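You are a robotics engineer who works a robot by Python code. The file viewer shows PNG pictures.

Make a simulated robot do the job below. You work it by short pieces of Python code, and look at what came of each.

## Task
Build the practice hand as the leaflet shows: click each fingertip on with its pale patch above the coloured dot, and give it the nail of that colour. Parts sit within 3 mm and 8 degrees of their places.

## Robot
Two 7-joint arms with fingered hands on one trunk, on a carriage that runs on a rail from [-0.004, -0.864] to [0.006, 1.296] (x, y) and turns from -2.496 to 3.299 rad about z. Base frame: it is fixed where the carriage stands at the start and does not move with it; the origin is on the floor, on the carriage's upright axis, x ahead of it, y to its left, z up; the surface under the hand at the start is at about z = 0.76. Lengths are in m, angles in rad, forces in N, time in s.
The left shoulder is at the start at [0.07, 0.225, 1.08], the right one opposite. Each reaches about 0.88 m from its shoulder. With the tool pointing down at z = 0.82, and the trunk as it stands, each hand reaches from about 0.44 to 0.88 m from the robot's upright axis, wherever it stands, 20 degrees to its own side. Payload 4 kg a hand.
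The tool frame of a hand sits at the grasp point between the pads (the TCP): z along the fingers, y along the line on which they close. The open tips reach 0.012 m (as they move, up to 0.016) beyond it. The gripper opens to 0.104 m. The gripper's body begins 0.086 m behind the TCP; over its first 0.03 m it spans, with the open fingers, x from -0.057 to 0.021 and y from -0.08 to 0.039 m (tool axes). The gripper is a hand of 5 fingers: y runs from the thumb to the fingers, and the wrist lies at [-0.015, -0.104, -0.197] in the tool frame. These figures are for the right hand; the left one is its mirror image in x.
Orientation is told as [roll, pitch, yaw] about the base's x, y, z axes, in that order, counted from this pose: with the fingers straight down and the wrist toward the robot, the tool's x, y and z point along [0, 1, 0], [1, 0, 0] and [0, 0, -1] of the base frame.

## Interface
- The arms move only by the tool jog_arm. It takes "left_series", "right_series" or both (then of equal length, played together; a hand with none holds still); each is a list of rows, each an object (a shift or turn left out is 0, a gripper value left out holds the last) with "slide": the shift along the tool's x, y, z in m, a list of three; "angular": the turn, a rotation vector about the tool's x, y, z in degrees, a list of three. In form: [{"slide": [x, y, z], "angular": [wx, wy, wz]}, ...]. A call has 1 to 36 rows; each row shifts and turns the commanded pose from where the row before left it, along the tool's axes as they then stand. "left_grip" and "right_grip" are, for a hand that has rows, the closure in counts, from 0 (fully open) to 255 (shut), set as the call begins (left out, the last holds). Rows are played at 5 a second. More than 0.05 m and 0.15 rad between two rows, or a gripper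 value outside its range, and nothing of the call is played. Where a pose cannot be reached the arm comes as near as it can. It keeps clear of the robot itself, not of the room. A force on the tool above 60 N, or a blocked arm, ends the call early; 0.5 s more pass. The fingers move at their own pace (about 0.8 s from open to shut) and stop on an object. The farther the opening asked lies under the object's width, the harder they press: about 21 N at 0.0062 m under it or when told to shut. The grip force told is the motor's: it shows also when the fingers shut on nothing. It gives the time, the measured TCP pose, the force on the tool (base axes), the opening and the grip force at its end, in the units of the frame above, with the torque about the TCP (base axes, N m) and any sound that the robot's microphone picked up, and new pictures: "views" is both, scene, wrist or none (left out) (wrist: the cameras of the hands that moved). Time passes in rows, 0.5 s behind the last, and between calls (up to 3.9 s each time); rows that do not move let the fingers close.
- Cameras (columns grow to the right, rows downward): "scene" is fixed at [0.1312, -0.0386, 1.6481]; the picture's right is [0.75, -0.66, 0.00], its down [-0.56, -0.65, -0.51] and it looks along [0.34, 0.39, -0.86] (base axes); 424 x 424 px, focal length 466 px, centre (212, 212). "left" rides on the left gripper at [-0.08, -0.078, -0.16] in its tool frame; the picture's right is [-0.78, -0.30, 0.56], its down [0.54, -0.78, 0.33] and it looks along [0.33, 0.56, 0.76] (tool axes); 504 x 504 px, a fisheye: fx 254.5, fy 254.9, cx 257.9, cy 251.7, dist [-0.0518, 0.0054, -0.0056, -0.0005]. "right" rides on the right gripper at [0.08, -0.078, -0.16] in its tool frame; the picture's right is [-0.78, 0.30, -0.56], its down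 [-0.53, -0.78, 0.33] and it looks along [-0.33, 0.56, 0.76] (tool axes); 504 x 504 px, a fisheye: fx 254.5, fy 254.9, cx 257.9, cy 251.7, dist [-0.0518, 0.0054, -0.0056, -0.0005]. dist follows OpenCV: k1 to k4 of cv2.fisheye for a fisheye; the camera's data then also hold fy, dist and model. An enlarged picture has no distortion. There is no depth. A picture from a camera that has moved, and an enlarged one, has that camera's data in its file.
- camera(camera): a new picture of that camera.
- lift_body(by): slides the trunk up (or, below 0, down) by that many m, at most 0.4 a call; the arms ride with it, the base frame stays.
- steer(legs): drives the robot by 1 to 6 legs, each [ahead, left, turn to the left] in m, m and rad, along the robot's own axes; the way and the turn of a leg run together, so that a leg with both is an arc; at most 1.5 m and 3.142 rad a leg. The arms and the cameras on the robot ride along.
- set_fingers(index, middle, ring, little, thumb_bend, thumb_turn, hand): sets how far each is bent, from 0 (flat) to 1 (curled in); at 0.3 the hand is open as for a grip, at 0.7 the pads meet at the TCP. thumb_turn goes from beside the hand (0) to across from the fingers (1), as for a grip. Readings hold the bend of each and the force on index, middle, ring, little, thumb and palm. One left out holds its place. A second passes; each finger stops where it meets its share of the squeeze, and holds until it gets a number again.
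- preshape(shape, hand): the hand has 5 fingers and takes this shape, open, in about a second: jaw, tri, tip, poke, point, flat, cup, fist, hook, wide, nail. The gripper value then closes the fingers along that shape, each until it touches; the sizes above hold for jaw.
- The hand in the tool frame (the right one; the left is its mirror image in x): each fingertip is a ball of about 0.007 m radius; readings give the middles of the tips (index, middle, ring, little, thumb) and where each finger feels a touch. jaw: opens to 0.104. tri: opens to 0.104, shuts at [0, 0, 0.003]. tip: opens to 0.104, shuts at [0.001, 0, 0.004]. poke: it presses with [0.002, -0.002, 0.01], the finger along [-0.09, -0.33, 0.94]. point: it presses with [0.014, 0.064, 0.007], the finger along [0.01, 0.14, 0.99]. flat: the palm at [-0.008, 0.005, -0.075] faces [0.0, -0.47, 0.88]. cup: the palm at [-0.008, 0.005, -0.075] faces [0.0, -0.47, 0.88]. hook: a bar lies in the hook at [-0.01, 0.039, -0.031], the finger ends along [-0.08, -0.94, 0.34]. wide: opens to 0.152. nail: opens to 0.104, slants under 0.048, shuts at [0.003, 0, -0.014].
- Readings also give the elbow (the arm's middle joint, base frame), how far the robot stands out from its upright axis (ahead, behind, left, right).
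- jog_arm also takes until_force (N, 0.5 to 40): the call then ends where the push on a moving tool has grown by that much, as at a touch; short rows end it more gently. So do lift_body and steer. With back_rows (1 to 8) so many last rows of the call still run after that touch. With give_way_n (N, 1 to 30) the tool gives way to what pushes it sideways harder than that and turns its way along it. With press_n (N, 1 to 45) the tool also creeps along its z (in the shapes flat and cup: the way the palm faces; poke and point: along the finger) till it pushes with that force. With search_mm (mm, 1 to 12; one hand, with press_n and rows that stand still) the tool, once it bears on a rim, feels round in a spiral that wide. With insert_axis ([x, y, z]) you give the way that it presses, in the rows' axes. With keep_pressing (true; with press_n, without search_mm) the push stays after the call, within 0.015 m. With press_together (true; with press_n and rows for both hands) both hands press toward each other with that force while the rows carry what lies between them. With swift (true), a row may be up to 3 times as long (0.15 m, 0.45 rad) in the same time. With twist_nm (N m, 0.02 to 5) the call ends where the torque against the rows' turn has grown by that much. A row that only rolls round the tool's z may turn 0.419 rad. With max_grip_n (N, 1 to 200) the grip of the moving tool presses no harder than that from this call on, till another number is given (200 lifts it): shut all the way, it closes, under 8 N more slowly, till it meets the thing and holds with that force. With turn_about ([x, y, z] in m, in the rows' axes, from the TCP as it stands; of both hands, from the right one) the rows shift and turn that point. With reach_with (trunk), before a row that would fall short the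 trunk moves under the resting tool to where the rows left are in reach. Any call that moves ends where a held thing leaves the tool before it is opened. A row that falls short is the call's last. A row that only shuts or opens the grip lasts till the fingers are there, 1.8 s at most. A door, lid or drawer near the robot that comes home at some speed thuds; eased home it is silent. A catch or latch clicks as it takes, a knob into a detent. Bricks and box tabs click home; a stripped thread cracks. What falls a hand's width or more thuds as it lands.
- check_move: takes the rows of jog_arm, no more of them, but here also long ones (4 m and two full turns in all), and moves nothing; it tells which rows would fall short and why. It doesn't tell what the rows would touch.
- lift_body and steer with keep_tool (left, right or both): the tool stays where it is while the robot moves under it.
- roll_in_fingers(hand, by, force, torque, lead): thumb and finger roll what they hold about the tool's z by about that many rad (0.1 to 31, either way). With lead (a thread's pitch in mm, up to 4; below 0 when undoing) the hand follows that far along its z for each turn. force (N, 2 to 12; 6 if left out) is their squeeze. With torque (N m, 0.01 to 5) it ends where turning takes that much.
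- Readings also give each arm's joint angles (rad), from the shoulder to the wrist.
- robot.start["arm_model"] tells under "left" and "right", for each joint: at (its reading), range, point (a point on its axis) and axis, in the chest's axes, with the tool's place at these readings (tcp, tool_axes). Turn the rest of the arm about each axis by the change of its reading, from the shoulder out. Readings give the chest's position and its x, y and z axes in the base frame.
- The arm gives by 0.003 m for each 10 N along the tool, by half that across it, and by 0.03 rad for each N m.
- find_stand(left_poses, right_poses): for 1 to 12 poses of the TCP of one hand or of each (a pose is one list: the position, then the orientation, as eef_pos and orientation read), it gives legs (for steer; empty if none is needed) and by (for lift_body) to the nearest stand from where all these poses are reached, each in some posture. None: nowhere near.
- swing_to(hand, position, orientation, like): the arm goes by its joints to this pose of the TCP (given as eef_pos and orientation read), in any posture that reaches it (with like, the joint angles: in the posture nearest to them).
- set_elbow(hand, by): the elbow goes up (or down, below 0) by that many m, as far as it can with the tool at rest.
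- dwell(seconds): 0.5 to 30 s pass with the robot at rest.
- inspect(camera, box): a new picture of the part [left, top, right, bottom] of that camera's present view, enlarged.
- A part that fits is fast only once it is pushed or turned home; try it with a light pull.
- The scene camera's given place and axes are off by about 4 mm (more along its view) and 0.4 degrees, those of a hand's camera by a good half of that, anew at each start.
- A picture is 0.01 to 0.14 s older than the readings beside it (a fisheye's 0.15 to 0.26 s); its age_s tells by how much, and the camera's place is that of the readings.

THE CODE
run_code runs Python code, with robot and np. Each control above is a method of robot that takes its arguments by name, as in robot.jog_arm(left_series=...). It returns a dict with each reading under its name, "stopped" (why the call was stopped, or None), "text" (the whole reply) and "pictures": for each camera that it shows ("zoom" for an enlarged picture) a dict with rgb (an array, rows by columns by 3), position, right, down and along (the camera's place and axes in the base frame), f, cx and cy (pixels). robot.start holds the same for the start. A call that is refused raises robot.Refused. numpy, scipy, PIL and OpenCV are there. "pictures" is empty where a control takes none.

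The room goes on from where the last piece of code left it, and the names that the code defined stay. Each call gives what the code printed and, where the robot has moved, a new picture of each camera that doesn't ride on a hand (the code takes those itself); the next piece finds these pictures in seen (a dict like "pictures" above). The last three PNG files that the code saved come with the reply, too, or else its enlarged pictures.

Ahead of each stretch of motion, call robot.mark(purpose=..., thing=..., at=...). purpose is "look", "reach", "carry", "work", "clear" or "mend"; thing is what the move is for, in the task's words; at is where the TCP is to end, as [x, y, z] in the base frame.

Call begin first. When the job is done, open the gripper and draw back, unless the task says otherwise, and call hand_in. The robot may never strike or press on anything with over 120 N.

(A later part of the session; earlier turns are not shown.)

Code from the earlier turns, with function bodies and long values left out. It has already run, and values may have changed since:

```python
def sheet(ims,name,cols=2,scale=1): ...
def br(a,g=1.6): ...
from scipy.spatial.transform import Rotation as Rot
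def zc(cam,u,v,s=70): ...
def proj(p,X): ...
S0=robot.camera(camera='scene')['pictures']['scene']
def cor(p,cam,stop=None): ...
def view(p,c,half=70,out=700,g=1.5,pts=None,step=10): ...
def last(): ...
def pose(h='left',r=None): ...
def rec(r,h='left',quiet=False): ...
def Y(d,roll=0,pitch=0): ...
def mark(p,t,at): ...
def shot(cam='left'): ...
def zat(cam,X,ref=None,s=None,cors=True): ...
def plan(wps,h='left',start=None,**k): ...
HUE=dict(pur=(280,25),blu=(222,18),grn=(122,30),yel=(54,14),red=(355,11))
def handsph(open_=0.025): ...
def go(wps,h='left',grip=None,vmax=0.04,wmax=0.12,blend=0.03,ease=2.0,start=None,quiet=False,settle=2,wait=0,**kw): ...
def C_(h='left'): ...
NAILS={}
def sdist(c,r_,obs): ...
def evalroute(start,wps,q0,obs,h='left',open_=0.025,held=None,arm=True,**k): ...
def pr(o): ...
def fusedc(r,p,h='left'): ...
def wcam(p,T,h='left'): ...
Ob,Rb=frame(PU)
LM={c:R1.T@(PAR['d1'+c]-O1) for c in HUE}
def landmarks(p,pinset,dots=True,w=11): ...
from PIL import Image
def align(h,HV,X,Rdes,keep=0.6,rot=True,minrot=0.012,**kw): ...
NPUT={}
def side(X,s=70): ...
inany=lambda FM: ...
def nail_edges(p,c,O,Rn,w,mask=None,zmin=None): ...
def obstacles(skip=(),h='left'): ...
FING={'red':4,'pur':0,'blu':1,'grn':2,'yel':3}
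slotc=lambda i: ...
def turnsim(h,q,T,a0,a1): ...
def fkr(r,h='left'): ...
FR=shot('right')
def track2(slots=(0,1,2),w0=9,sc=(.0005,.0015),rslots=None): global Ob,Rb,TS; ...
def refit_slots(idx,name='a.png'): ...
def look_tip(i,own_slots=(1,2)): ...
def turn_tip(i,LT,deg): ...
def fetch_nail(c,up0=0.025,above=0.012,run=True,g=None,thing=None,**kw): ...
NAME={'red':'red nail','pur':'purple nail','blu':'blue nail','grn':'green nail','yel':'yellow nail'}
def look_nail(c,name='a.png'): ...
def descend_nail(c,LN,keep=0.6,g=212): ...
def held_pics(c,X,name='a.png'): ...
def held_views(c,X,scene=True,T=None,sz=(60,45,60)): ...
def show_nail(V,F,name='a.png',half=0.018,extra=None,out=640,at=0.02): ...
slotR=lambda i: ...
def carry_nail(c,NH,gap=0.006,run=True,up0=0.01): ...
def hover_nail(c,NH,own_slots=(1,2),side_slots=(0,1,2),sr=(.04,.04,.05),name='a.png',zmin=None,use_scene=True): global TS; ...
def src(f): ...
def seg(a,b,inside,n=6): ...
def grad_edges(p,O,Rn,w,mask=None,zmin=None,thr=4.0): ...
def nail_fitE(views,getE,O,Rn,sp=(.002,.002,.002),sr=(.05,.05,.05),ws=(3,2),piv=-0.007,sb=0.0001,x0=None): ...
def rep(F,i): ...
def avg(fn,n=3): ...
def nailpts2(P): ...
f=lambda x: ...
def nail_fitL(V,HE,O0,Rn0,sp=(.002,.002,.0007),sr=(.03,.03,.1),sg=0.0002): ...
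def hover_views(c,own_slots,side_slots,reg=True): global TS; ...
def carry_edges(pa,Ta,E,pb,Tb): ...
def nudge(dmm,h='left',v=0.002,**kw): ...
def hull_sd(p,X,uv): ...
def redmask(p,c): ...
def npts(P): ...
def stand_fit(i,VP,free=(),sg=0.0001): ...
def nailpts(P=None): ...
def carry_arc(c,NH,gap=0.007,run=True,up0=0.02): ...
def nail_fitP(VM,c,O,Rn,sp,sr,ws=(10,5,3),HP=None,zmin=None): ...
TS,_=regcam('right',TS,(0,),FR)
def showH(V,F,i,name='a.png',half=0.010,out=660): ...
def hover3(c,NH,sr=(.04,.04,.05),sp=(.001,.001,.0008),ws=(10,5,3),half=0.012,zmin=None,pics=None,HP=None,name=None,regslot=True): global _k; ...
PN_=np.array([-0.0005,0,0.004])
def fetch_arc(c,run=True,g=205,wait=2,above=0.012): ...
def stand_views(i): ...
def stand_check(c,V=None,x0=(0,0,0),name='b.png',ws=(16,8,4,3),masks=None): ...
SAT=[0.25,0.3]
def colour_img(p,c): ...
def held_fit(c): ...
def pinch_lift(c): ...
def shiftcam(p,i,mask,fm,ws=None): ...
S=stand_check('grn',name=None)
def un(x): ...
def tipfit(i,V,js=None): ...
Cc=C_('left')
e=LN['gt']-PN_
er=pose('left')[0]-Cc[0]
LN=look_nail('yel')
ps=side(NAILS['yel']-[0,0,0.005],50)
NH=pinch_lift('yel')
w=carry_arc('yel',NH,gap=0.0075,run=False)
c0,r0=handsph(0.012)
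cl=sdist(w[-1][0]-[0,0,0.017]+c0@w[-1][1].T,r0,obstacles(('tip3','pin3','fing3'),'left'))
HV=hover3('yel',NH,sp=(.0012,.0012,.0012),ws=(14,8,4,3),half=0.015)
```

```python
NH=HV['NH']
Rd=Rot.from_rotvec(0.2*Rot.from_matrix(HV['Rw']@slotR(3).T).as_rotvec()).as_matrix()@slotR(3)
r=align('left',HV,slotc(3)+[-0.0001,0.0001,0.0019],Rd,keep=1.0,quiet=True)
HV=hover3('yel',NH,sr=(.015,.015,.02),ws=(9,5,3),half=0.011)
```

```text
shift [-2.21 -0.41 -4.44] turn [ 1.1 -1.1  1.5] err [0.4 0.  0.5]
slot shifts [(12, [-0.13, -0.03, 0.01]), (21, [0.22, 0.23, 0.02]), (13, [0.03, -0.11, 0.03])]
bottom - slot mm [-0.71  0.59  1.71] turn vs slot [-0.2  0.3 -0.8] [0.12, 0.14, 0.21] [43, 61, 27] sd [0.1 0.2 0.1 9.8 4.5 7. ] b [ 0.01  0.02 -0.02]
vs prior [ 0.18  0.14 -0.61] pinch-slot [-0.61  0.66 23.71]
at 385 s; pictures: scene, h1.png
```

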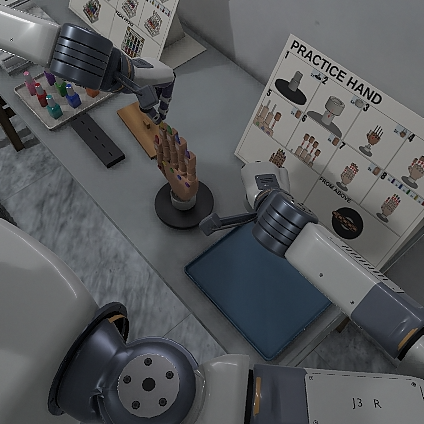

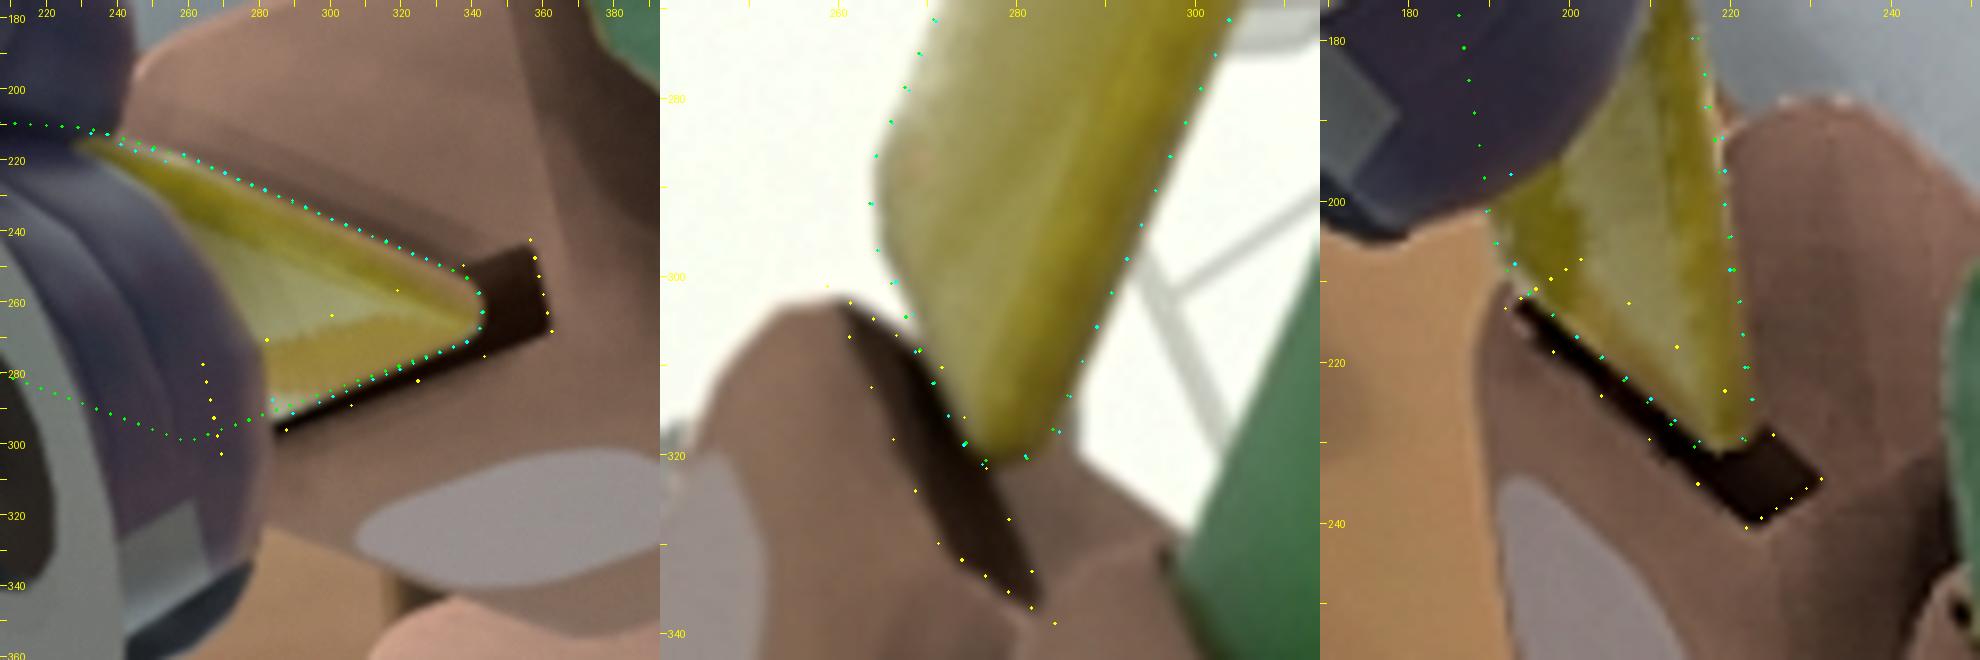

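```python
mark('work',NAME['yel'],pose('left')[0]+[0.0007,-0.0006,-0.011])
r=nudge((0.65,-0.6,-1.2),v=0.002,settle=2)
HV=hover3('yel',NH,sr=(.015,.015,.02),ws=(9,5,3),half=0.010)
```

```text
moved [ 1.7  0.5 -3.3] err [ 0.56  0.65 -1.5 ] F [0.45, -0.01, -0.05] stop None heard None ff 
slot shifts [(11, [-0.51, -0.3, 0.0]), (12, [0.31, 0.09, 0.0]), (12, [0.12, -0.23, 0.0])]
bottom - slot mm [ 0.28  0.28 -0.45] turn vs slot [ 0.6 -0.   0.1] [0.19, 0.18, 0.16] [46, 61, 25] sd [ 0.1  0.3  0.1 13.   5.3  8.1] b [ 0.01 -0.03 -0.02]
vs prior [-0.43 -0.23 -0.18] pinch-slot [ 0.26  0.07 21.55]
at 385 s; pictures: scene, h2.png
```

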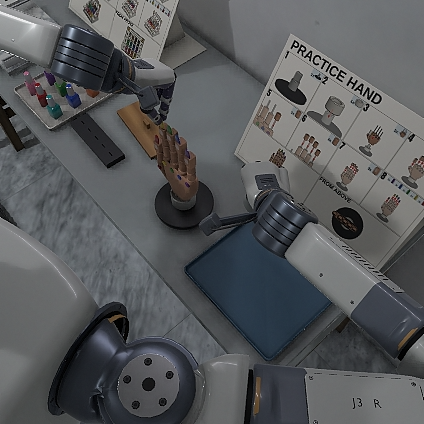

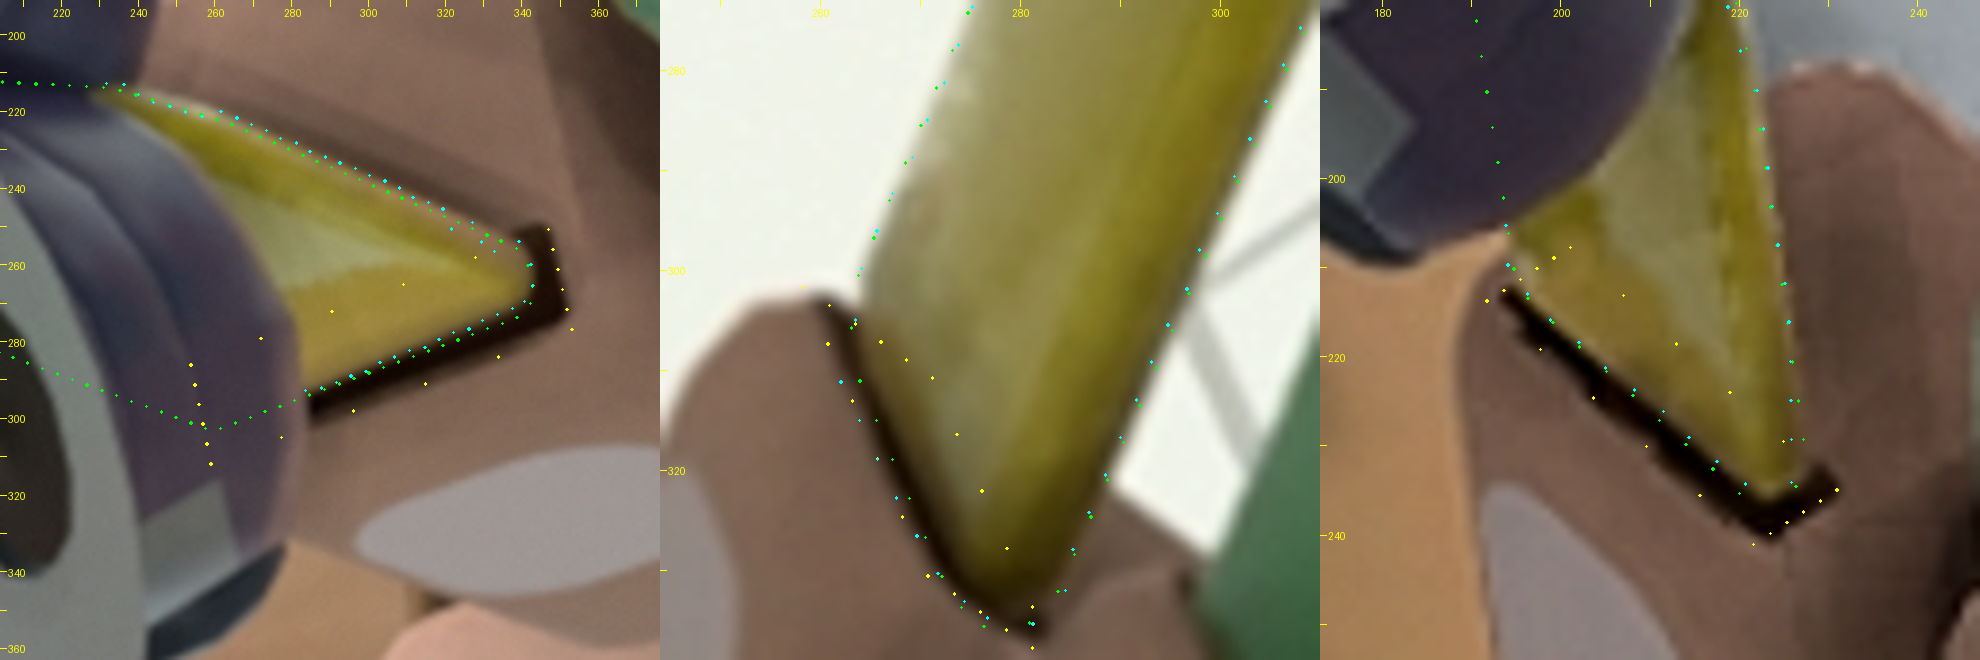

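```python
r=nudge((0.1,0,-12),v=0.0025,until_force=2.5)
print({k:r[k] for k in r if k.startswith('left_') and k[5:] in('eef_pos','contact_force','finger forces','touch')},r['left_fingertips'][0],r['left_fingertips'][4])
HV=hover3('yel',HV['NH'],sr=(.02,.02,.03),ws=(10,5,3),half=0.016,zmin=slotc(3)[2]+0.001,regslot=False)
```

```text
!! stopped in row 6 (left hand): the force on the tool changed by as much as was asked; the commanded pose now lies on the row's line, as far along as the tool got []
moved [-0.4 -0.9 -8.8] err [ 0.06 -0.25  1.7 ] F None stop stopped in row 6 (left hand): the force on the tool changed by as much as was asked; the commanded pose now lies on the row's line, as far along as the tool got heard None ff 
{'left_eef_pos': [0.4434, 0.4616, 1.0106], 'left_contact_force': [0.0, -0.2, -0.6], 'left_finger forces': [9.2, 0.1, 0.1, 0.0, 9.2, 0.0], 'left_touch': [[-0.001, -0.0013, 0.0036], None, None, None, [-0.0008, -0.0024, 0.0037]]} [-0.0018, 0.0031, 0.0045] [-0.0002, -0.0085, 0.0027]
slot shifts [(0, [0.0, 0.0, 0.0]), (0, [0.0, 0.0, 0.0]), (0, [0.0, 0.0, 0.0])]
bottom - slot mm [ -0.87  -0.54 -10.81] turn vs slot [ 1.   1.5 -0.4] [0.06, 0.13, 0.12] [16, 22, 8] sd [ 0.1  0.3  0.7 20.7 15.6 10.3] b [-0.01 -0.    0.01]
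vs prior [ 0.42 -0.15 -0.7 ] pinch-slot [-0.29 -0.93 11.18]
at 387 s; pictures: scene, h0.png
```

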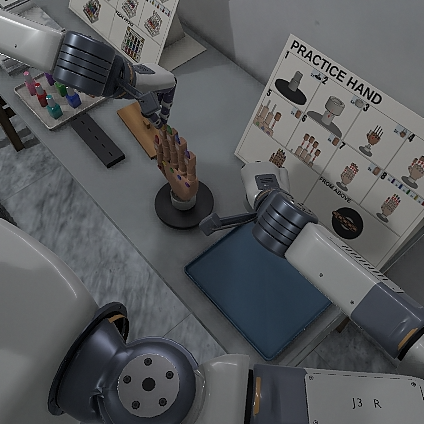

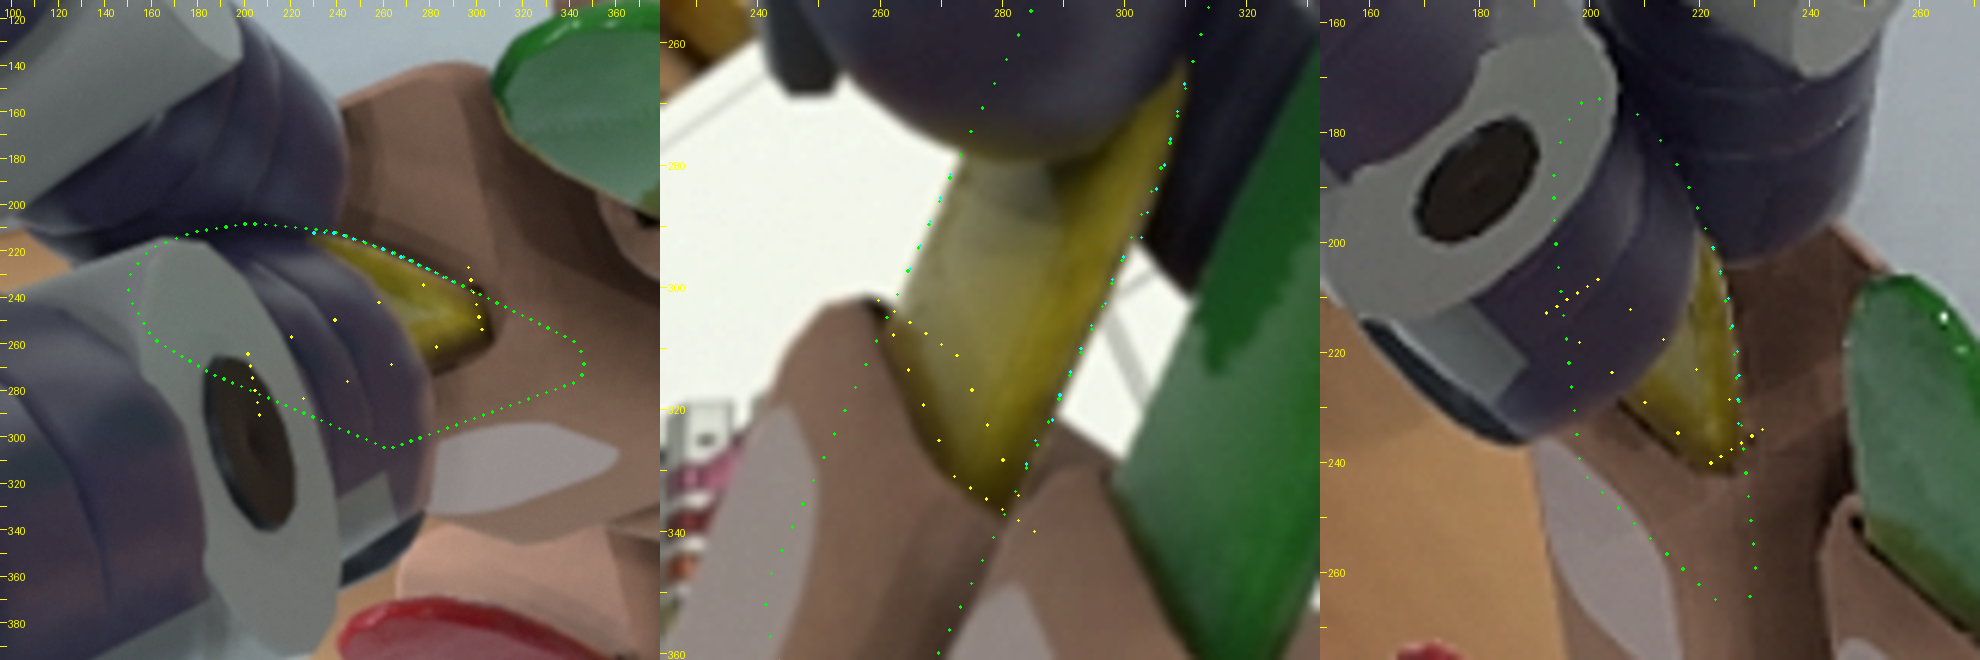

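```python
NPUT['yel']=slotc(3)+[0,0,0.020];st=C_('left')
w=[(np.r_[st[0][:2],1.05],st[1]),(np.array([0.41,0.60,1.06]),Y(0))]
o=evalroute(st,w,last()['left_joint angles'],obstacles((),'left'),'left',0.02,None,True,vmax=0.035,ease=3);print(pr(o));assert o['slack']>-0.004 and o['err']<0.002
mark('clear',NAME['yel'],w[-1][0]);r=go(w,'left',grip=205,vmax=0.035,ease=3,wait=2)
SAT[:]=[0.15,0.2];HUE.update(blu=(235,25),grn=(118,35),yel=(56,14),pur=(280,25),red=(352,12))
SS_={c:stand_check(c,name=None,x0={'red':(0,6,0),'blu':(0,-3,0)}.get(c,(0,0,0)),ws=(12,7,4,3)) for c in('yel','grn','blu','pur','red')}
sheet([SS_[c]['ims'][j] for j in(0,1) for c in('red','yel','grn','blu','pur')],'a.png',5,0.6)
```

```text
n 9 len 0.18 slack 1.5 hand (np.float64(4.2), 'yel', 46, 1.5) arm (np.float64(171.1), 'grn') qm 0.36 err 0.000 elbow [0.07 0.82 1.19] q [ 1.8   1.05 -1.46  2.12  1.39 -1.31  0.78]
t 390.7 stop None pos [0.4104, 0.5999, 1.0613] ori [0.0, -0.003, -0.003] F [-0.1, -0.5, -0.8] T [0.0, 0.0, -0.02] w 0.0197 0.0
  ff [0.0, 0.0, 0.0, 0.1, 0.1, 0.0] bend [0.61, 0.93, 0.95, 0.96, 0.62, 1.0] q [1.778, 1.049, -1.433, 2.129, 1.381, -1.312, 0.785] elbow [0.069, 0.8192, 1.185] chest 1.1443
  tips [[-0.0001, 0.0186, 0.0044], [0.0079, -0.0042, -0.0479], [0.024, -0.0073, -0.0562], [0.0358, -0.0082, -0.0615], [0.0004, -0.0184, 0.0026]]
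   left_mean force [0.17, 0.08, 0.03]
  err mm [ 0.4 -0.1  1.3] deg [-0.   -0.17 -0.17]
yel mouth off [-0.75 -0.14  0.02] turn [ 0.8 -2.7 -1. ] top-slot [-1.7 -0.4 19.5] rms [0.09, 0.1] [42, 24]
grn mouth off [-0.03 -0.11  0.22] turn [ 0.8 -0.4  1.7] top-slot [-0.2 -0.4 19.7] rms [0.06, 0.06] [49, 25]
blu mouth off [-0.31  0.5   0.19] turn [-0.4 -3.3  0.3] top-slot [-1.4  0.7 19.7] rms [0.11, 0.07] [56, 24]
pur mouth off [-0.41 -0.06  0.48] turn [-0.3 -0.1 -0.4] top-slot [-0.4  0.  20. ] rms [0.06, 0.08] [63, 23]
red mouth off [ 0.53 -0.61  0.21] turn [ 0.7  6.1 -1.7] top-slot [ 2.6 -0.8 19.6] rms [0.17, 0.08] [47, 23]
at 391 s; pictures: scene, a.png
```

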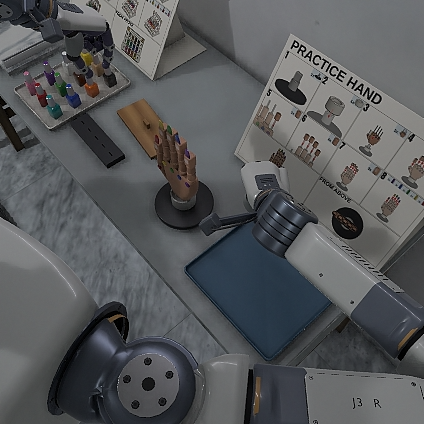

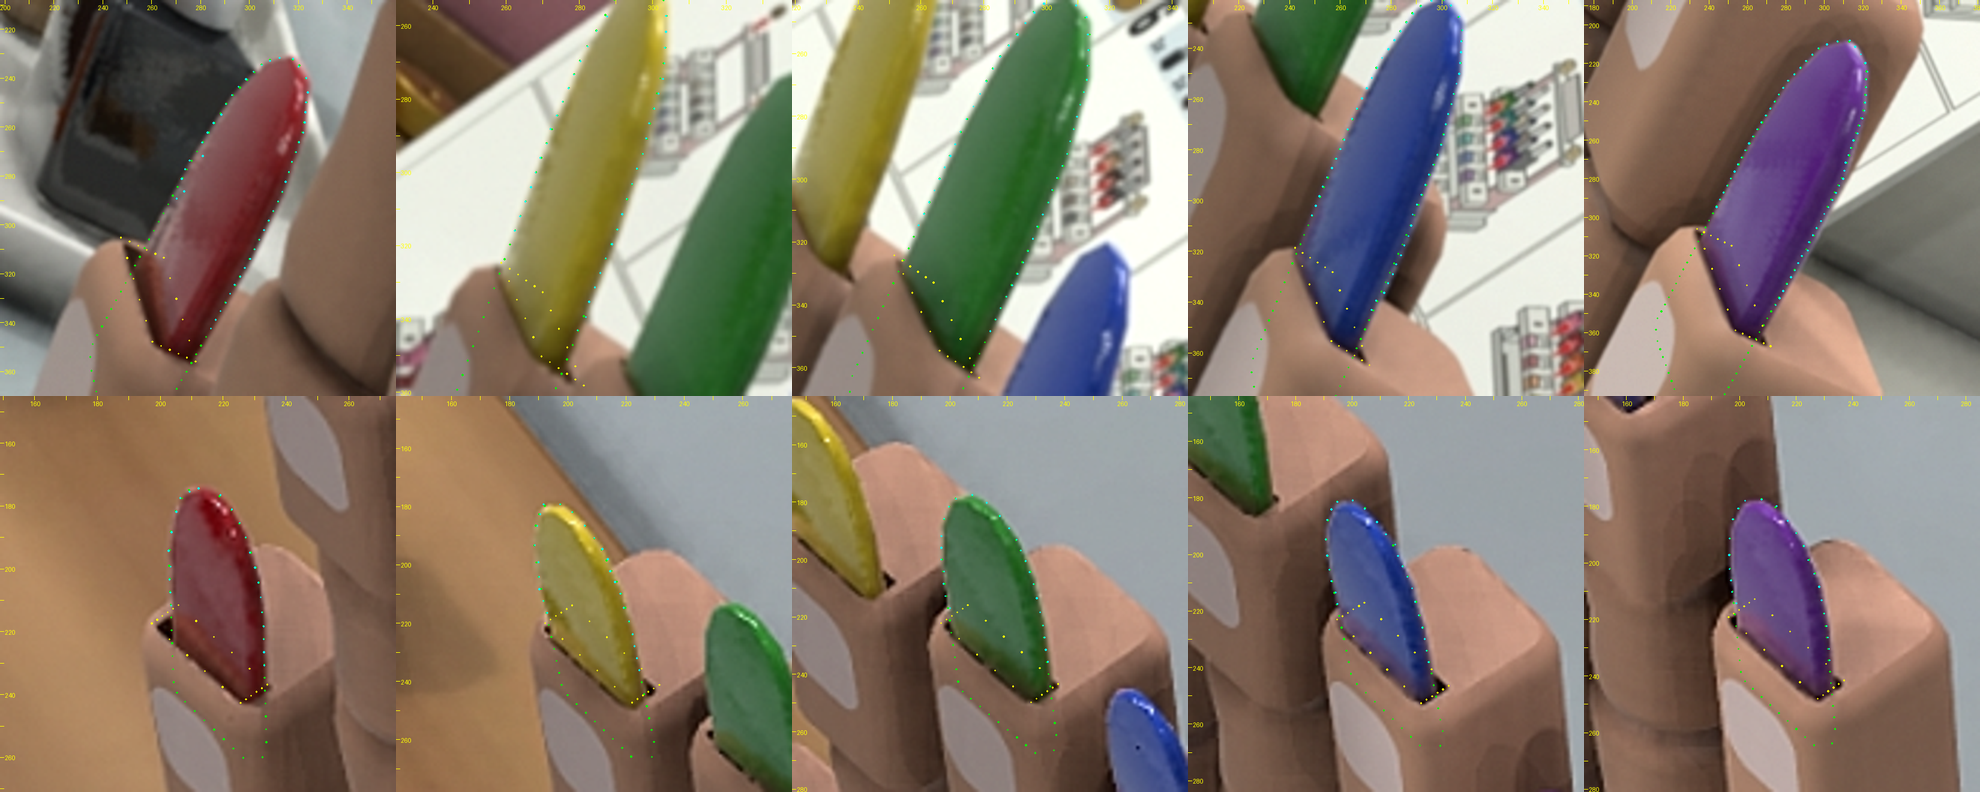

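```python
for i in(4,3,2,1,0): tipfit(i,stand_views(i))
fl=shot('left');Tl=fusedc(last(),fl,'left');fw=wcam(fl,Tl,'left');Xc=np.r_[Ob[:2],0.92]
zl=zc('left',*proj(fw,Xc),200);zr=zc('right',*proj(wcam(FR,TS,'right'),Xc),260);zs=zat('scene',np.r_[Ob[:2],0.89],ref=S0,s=125)
print(np.round(proj(fw,Xc)))
sheet([Image.fromarray(br(z['rgb'],1.4)).resize((660,660),Image.LANCZOS) for z in(zl,zr,zs)],'a.png',3,1)
pd=cor(zat('scene',np.r_[Ob[:2],0.92],ref=S0,s=70),'scene');od=landmarks(pd,(),True);print('dots vs model px',{k:np.round(proj(pd,Ob+Rb@LM[k])-v,1).tolist() for k,v in od.items()},'palm tilt',np.round(np.degrees(Rb[:2,2]),2))
sheet([br(robot.start['pictures']['scene']['rgb'],1.4),br(shot('scene')['rgb'],1.4)],'b.png',2,2.2)
```

```text
tip 4 shift [-0.07 -0.49] turn 0.5 sd 0.5 yaw vs palm 1.3 [12, 12] [0.02, 0.03]
tip 3 shift [-0.63  0.03] turn -1.2 sd 0.8 yaw vs palm -1.6 [6, 10] [0.04, 0.11]
tip 2 shift [-0.4  -0.13] turn 0.7 sd 0.6 yaw vs palm 1.2 [12, 12] [0.04, 0.05]
tip 1 shift [-0.51  0.07] turn 1.3 sd 0.5 yaw vs palm -1.4 [12, 12] [0.03, 0.04]
tip 0 shift [-0.59 -0.15] turn 0.3 sd 0.5 yaw vs palm 0.2 [12, 12] [0.03, 0.03]
[421. 221.]
dots vs model px {'pur': [0.1, 0.2], 'blu': [-0.4, 0.3], 'grn': [-0.9, -0.0], 'yel': [-0.3, -0.1], 'red': [-0.8, -0.6]} palm tilt [ 0.05 -0.07]
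at 391 s; pictures: a.png, b.png
```

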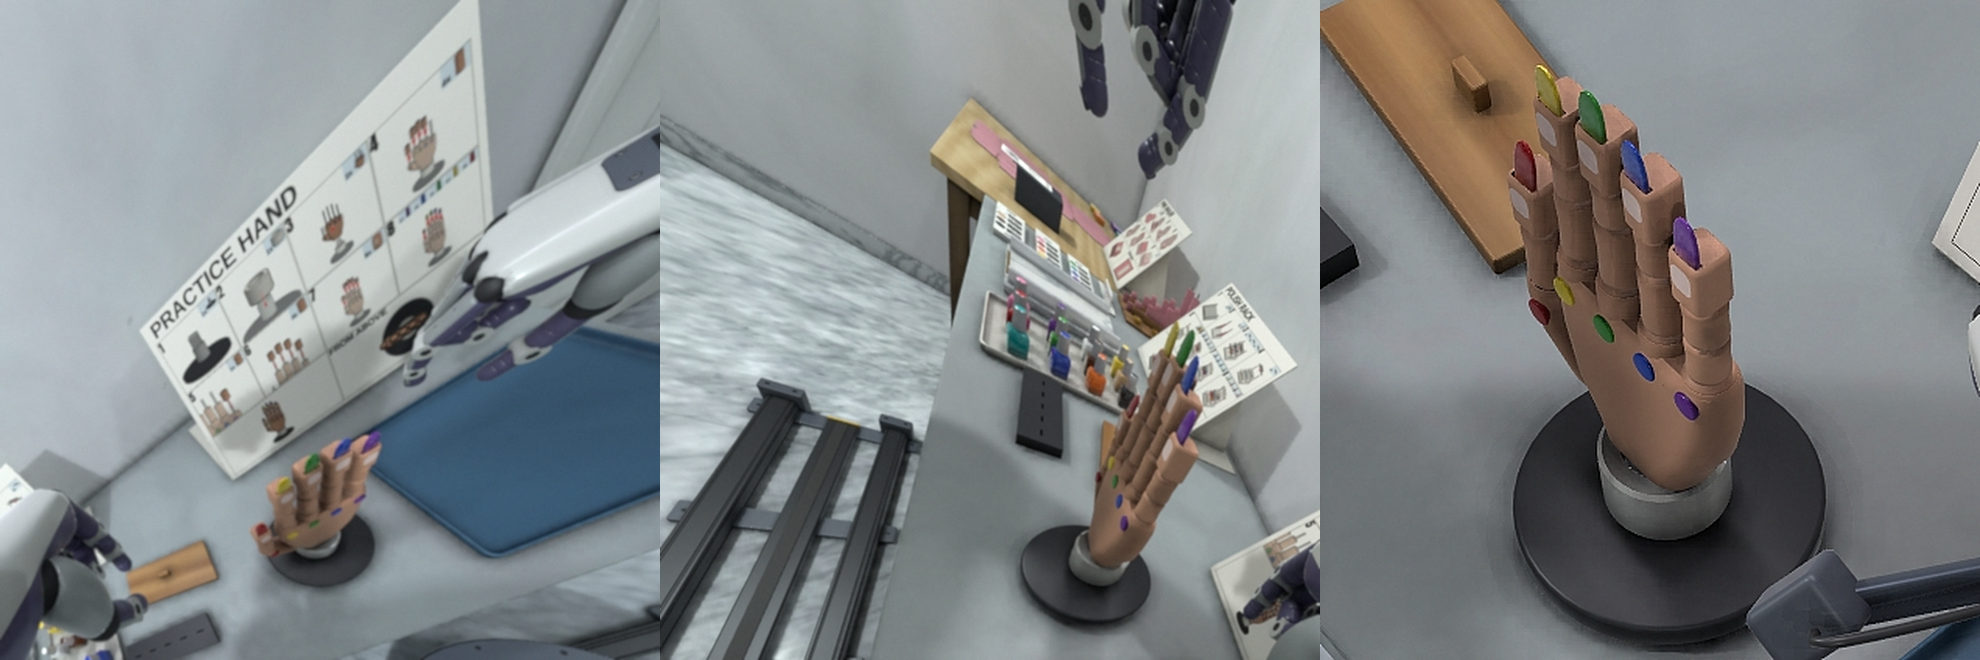

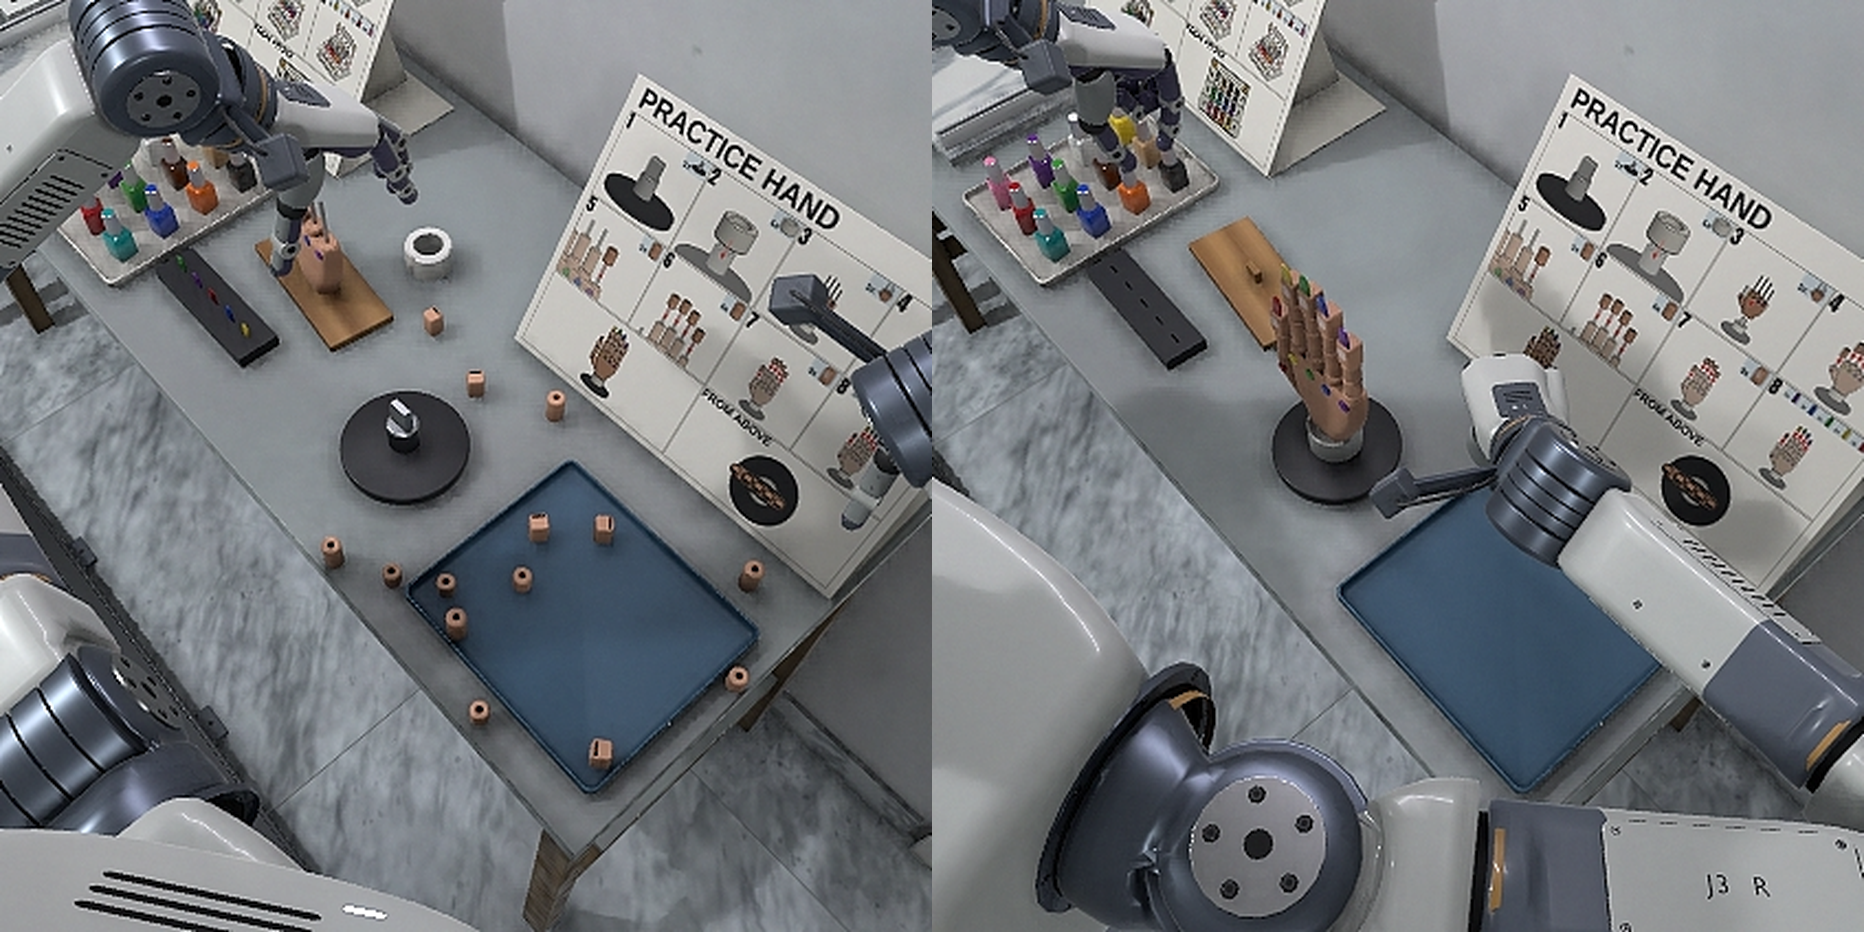

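```python
st=C_('right');w=[(st[0]+[-0.03,-0.10,0.07],st[1])]
o=evalroute(st,w,last()['right_joint angles'],obstacles((),'right'),'right',0.06,None,True,vmax=0.03,ease=3);print(pr(o))
rows,_=plan(w,'right',start=st,vmax=0.03,wmax=0.12,blend=0,ease=3);txt=robot.check_move(right_series=rows)['text'];print(txt[:120])
assert 'every row is in reach' in txt and o['slack']>0
mark('clear','practice hand',w[-1][0]);rows=rows+[{}]
r=rec(robot.jog_arm(right_series=rows,left_series=[{}]*len(rows),right_grip=0,left_grip=0),'right',False)
print(r['left_gripper_width'],r['right_gripper_width'],r['left_eef_pos'],r.get('heard'))
for c in('yel','grn','blu','pur','red'):
    X=slotc(FING[c])+[0,0,0.008];p=avg(lambda:cor(zat('scene',X,ref=S0,s=60),'scene'),2);E=nail_edges(p,c,SS_[c]['O'],SS_[c]['R'],4,None,slotc(FING[c])[2]+0.002)
    print(c,len(E),'outline change mm',round(float(np.abs(hull_sd(p,SS_[c]['O']+nailpts()@SS_[c]['R'].T,E[:,:2])).mean())*1e3,2))
zs=zat('scene',np.r_[Ob[:2],0.89],ref=S0,s=125);Image.fromarray(br(zs['rgb'],1.4)).resize((800,800),Image.LANCZOS).save('a.png')
```

```text
n 8 len 0.13 slack 58.3 hand (np.float64(80.3), 'tip0', 54, 0.0) arm (np.float64(220.7), 'pur') qm 0.00 err 0.000 elbow [ 0.26 -0.26  1.14] q [ 1.75  1.63 -1.69  2.51 -1.83  0.75 -2.75]
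every row is in reach
right fingertips at the last pose, as now bent (base frame): [[0.474, 0.191, 0.994], [0.457, 0.152
t 392.7 stop None pos [0.4582, 0.1688, 0.9913] ori [0.007, -0.262, 0.954] F [1.2, -0.1, -0.2] T [0.01, -0.01, 0.0] w 0.1041 0.1
  ff [0.0, 0.0, 0.1, 0.0, 0.1, 0.1] bend [0.3, 0.93, 0.95, 0.96, 0.3, 0.97] q [1.709, 1.639, -1.663, 2.51, -1.838, 0.735, -2.752] elbow [0.2535, -0.2529, 1.1417] chest 1.1443
  tips [[0.0001, 0.0597, 0.002], [-0.0094, -0.0044, -0.0478], [-0.0238, -0.0075, -0.0553], [-0.0368, -0.008, -0.0622], [0.0007, -0.0592, 0.0022]]
0.094 0.1041 [0.4105, 0.5998, 1.0612] None
yel 24 outline change mm 0.08
grn 25 outline change mm 0.05
blu 24 outline change mm 0.06
pur 23 outline change mm 0.06
red 23 outline change mm 0.06
at 397 s; pictures: scene, a.png
```

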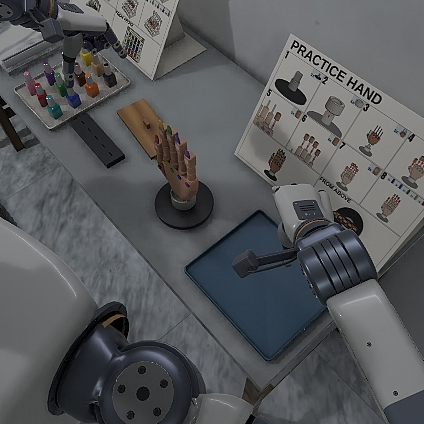

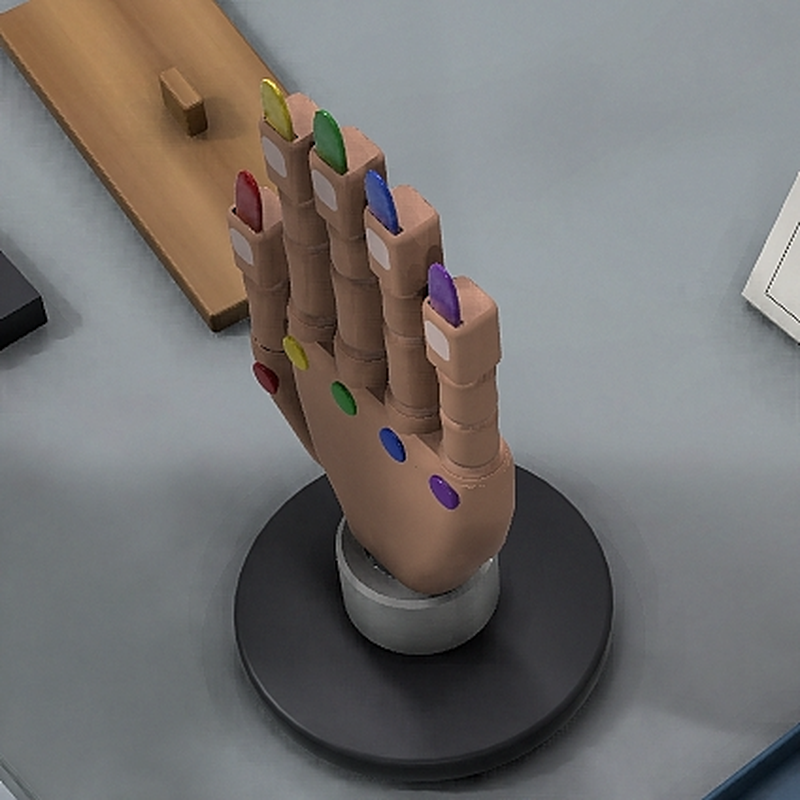

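Request:
hand_in()

```text
Handed in.
```

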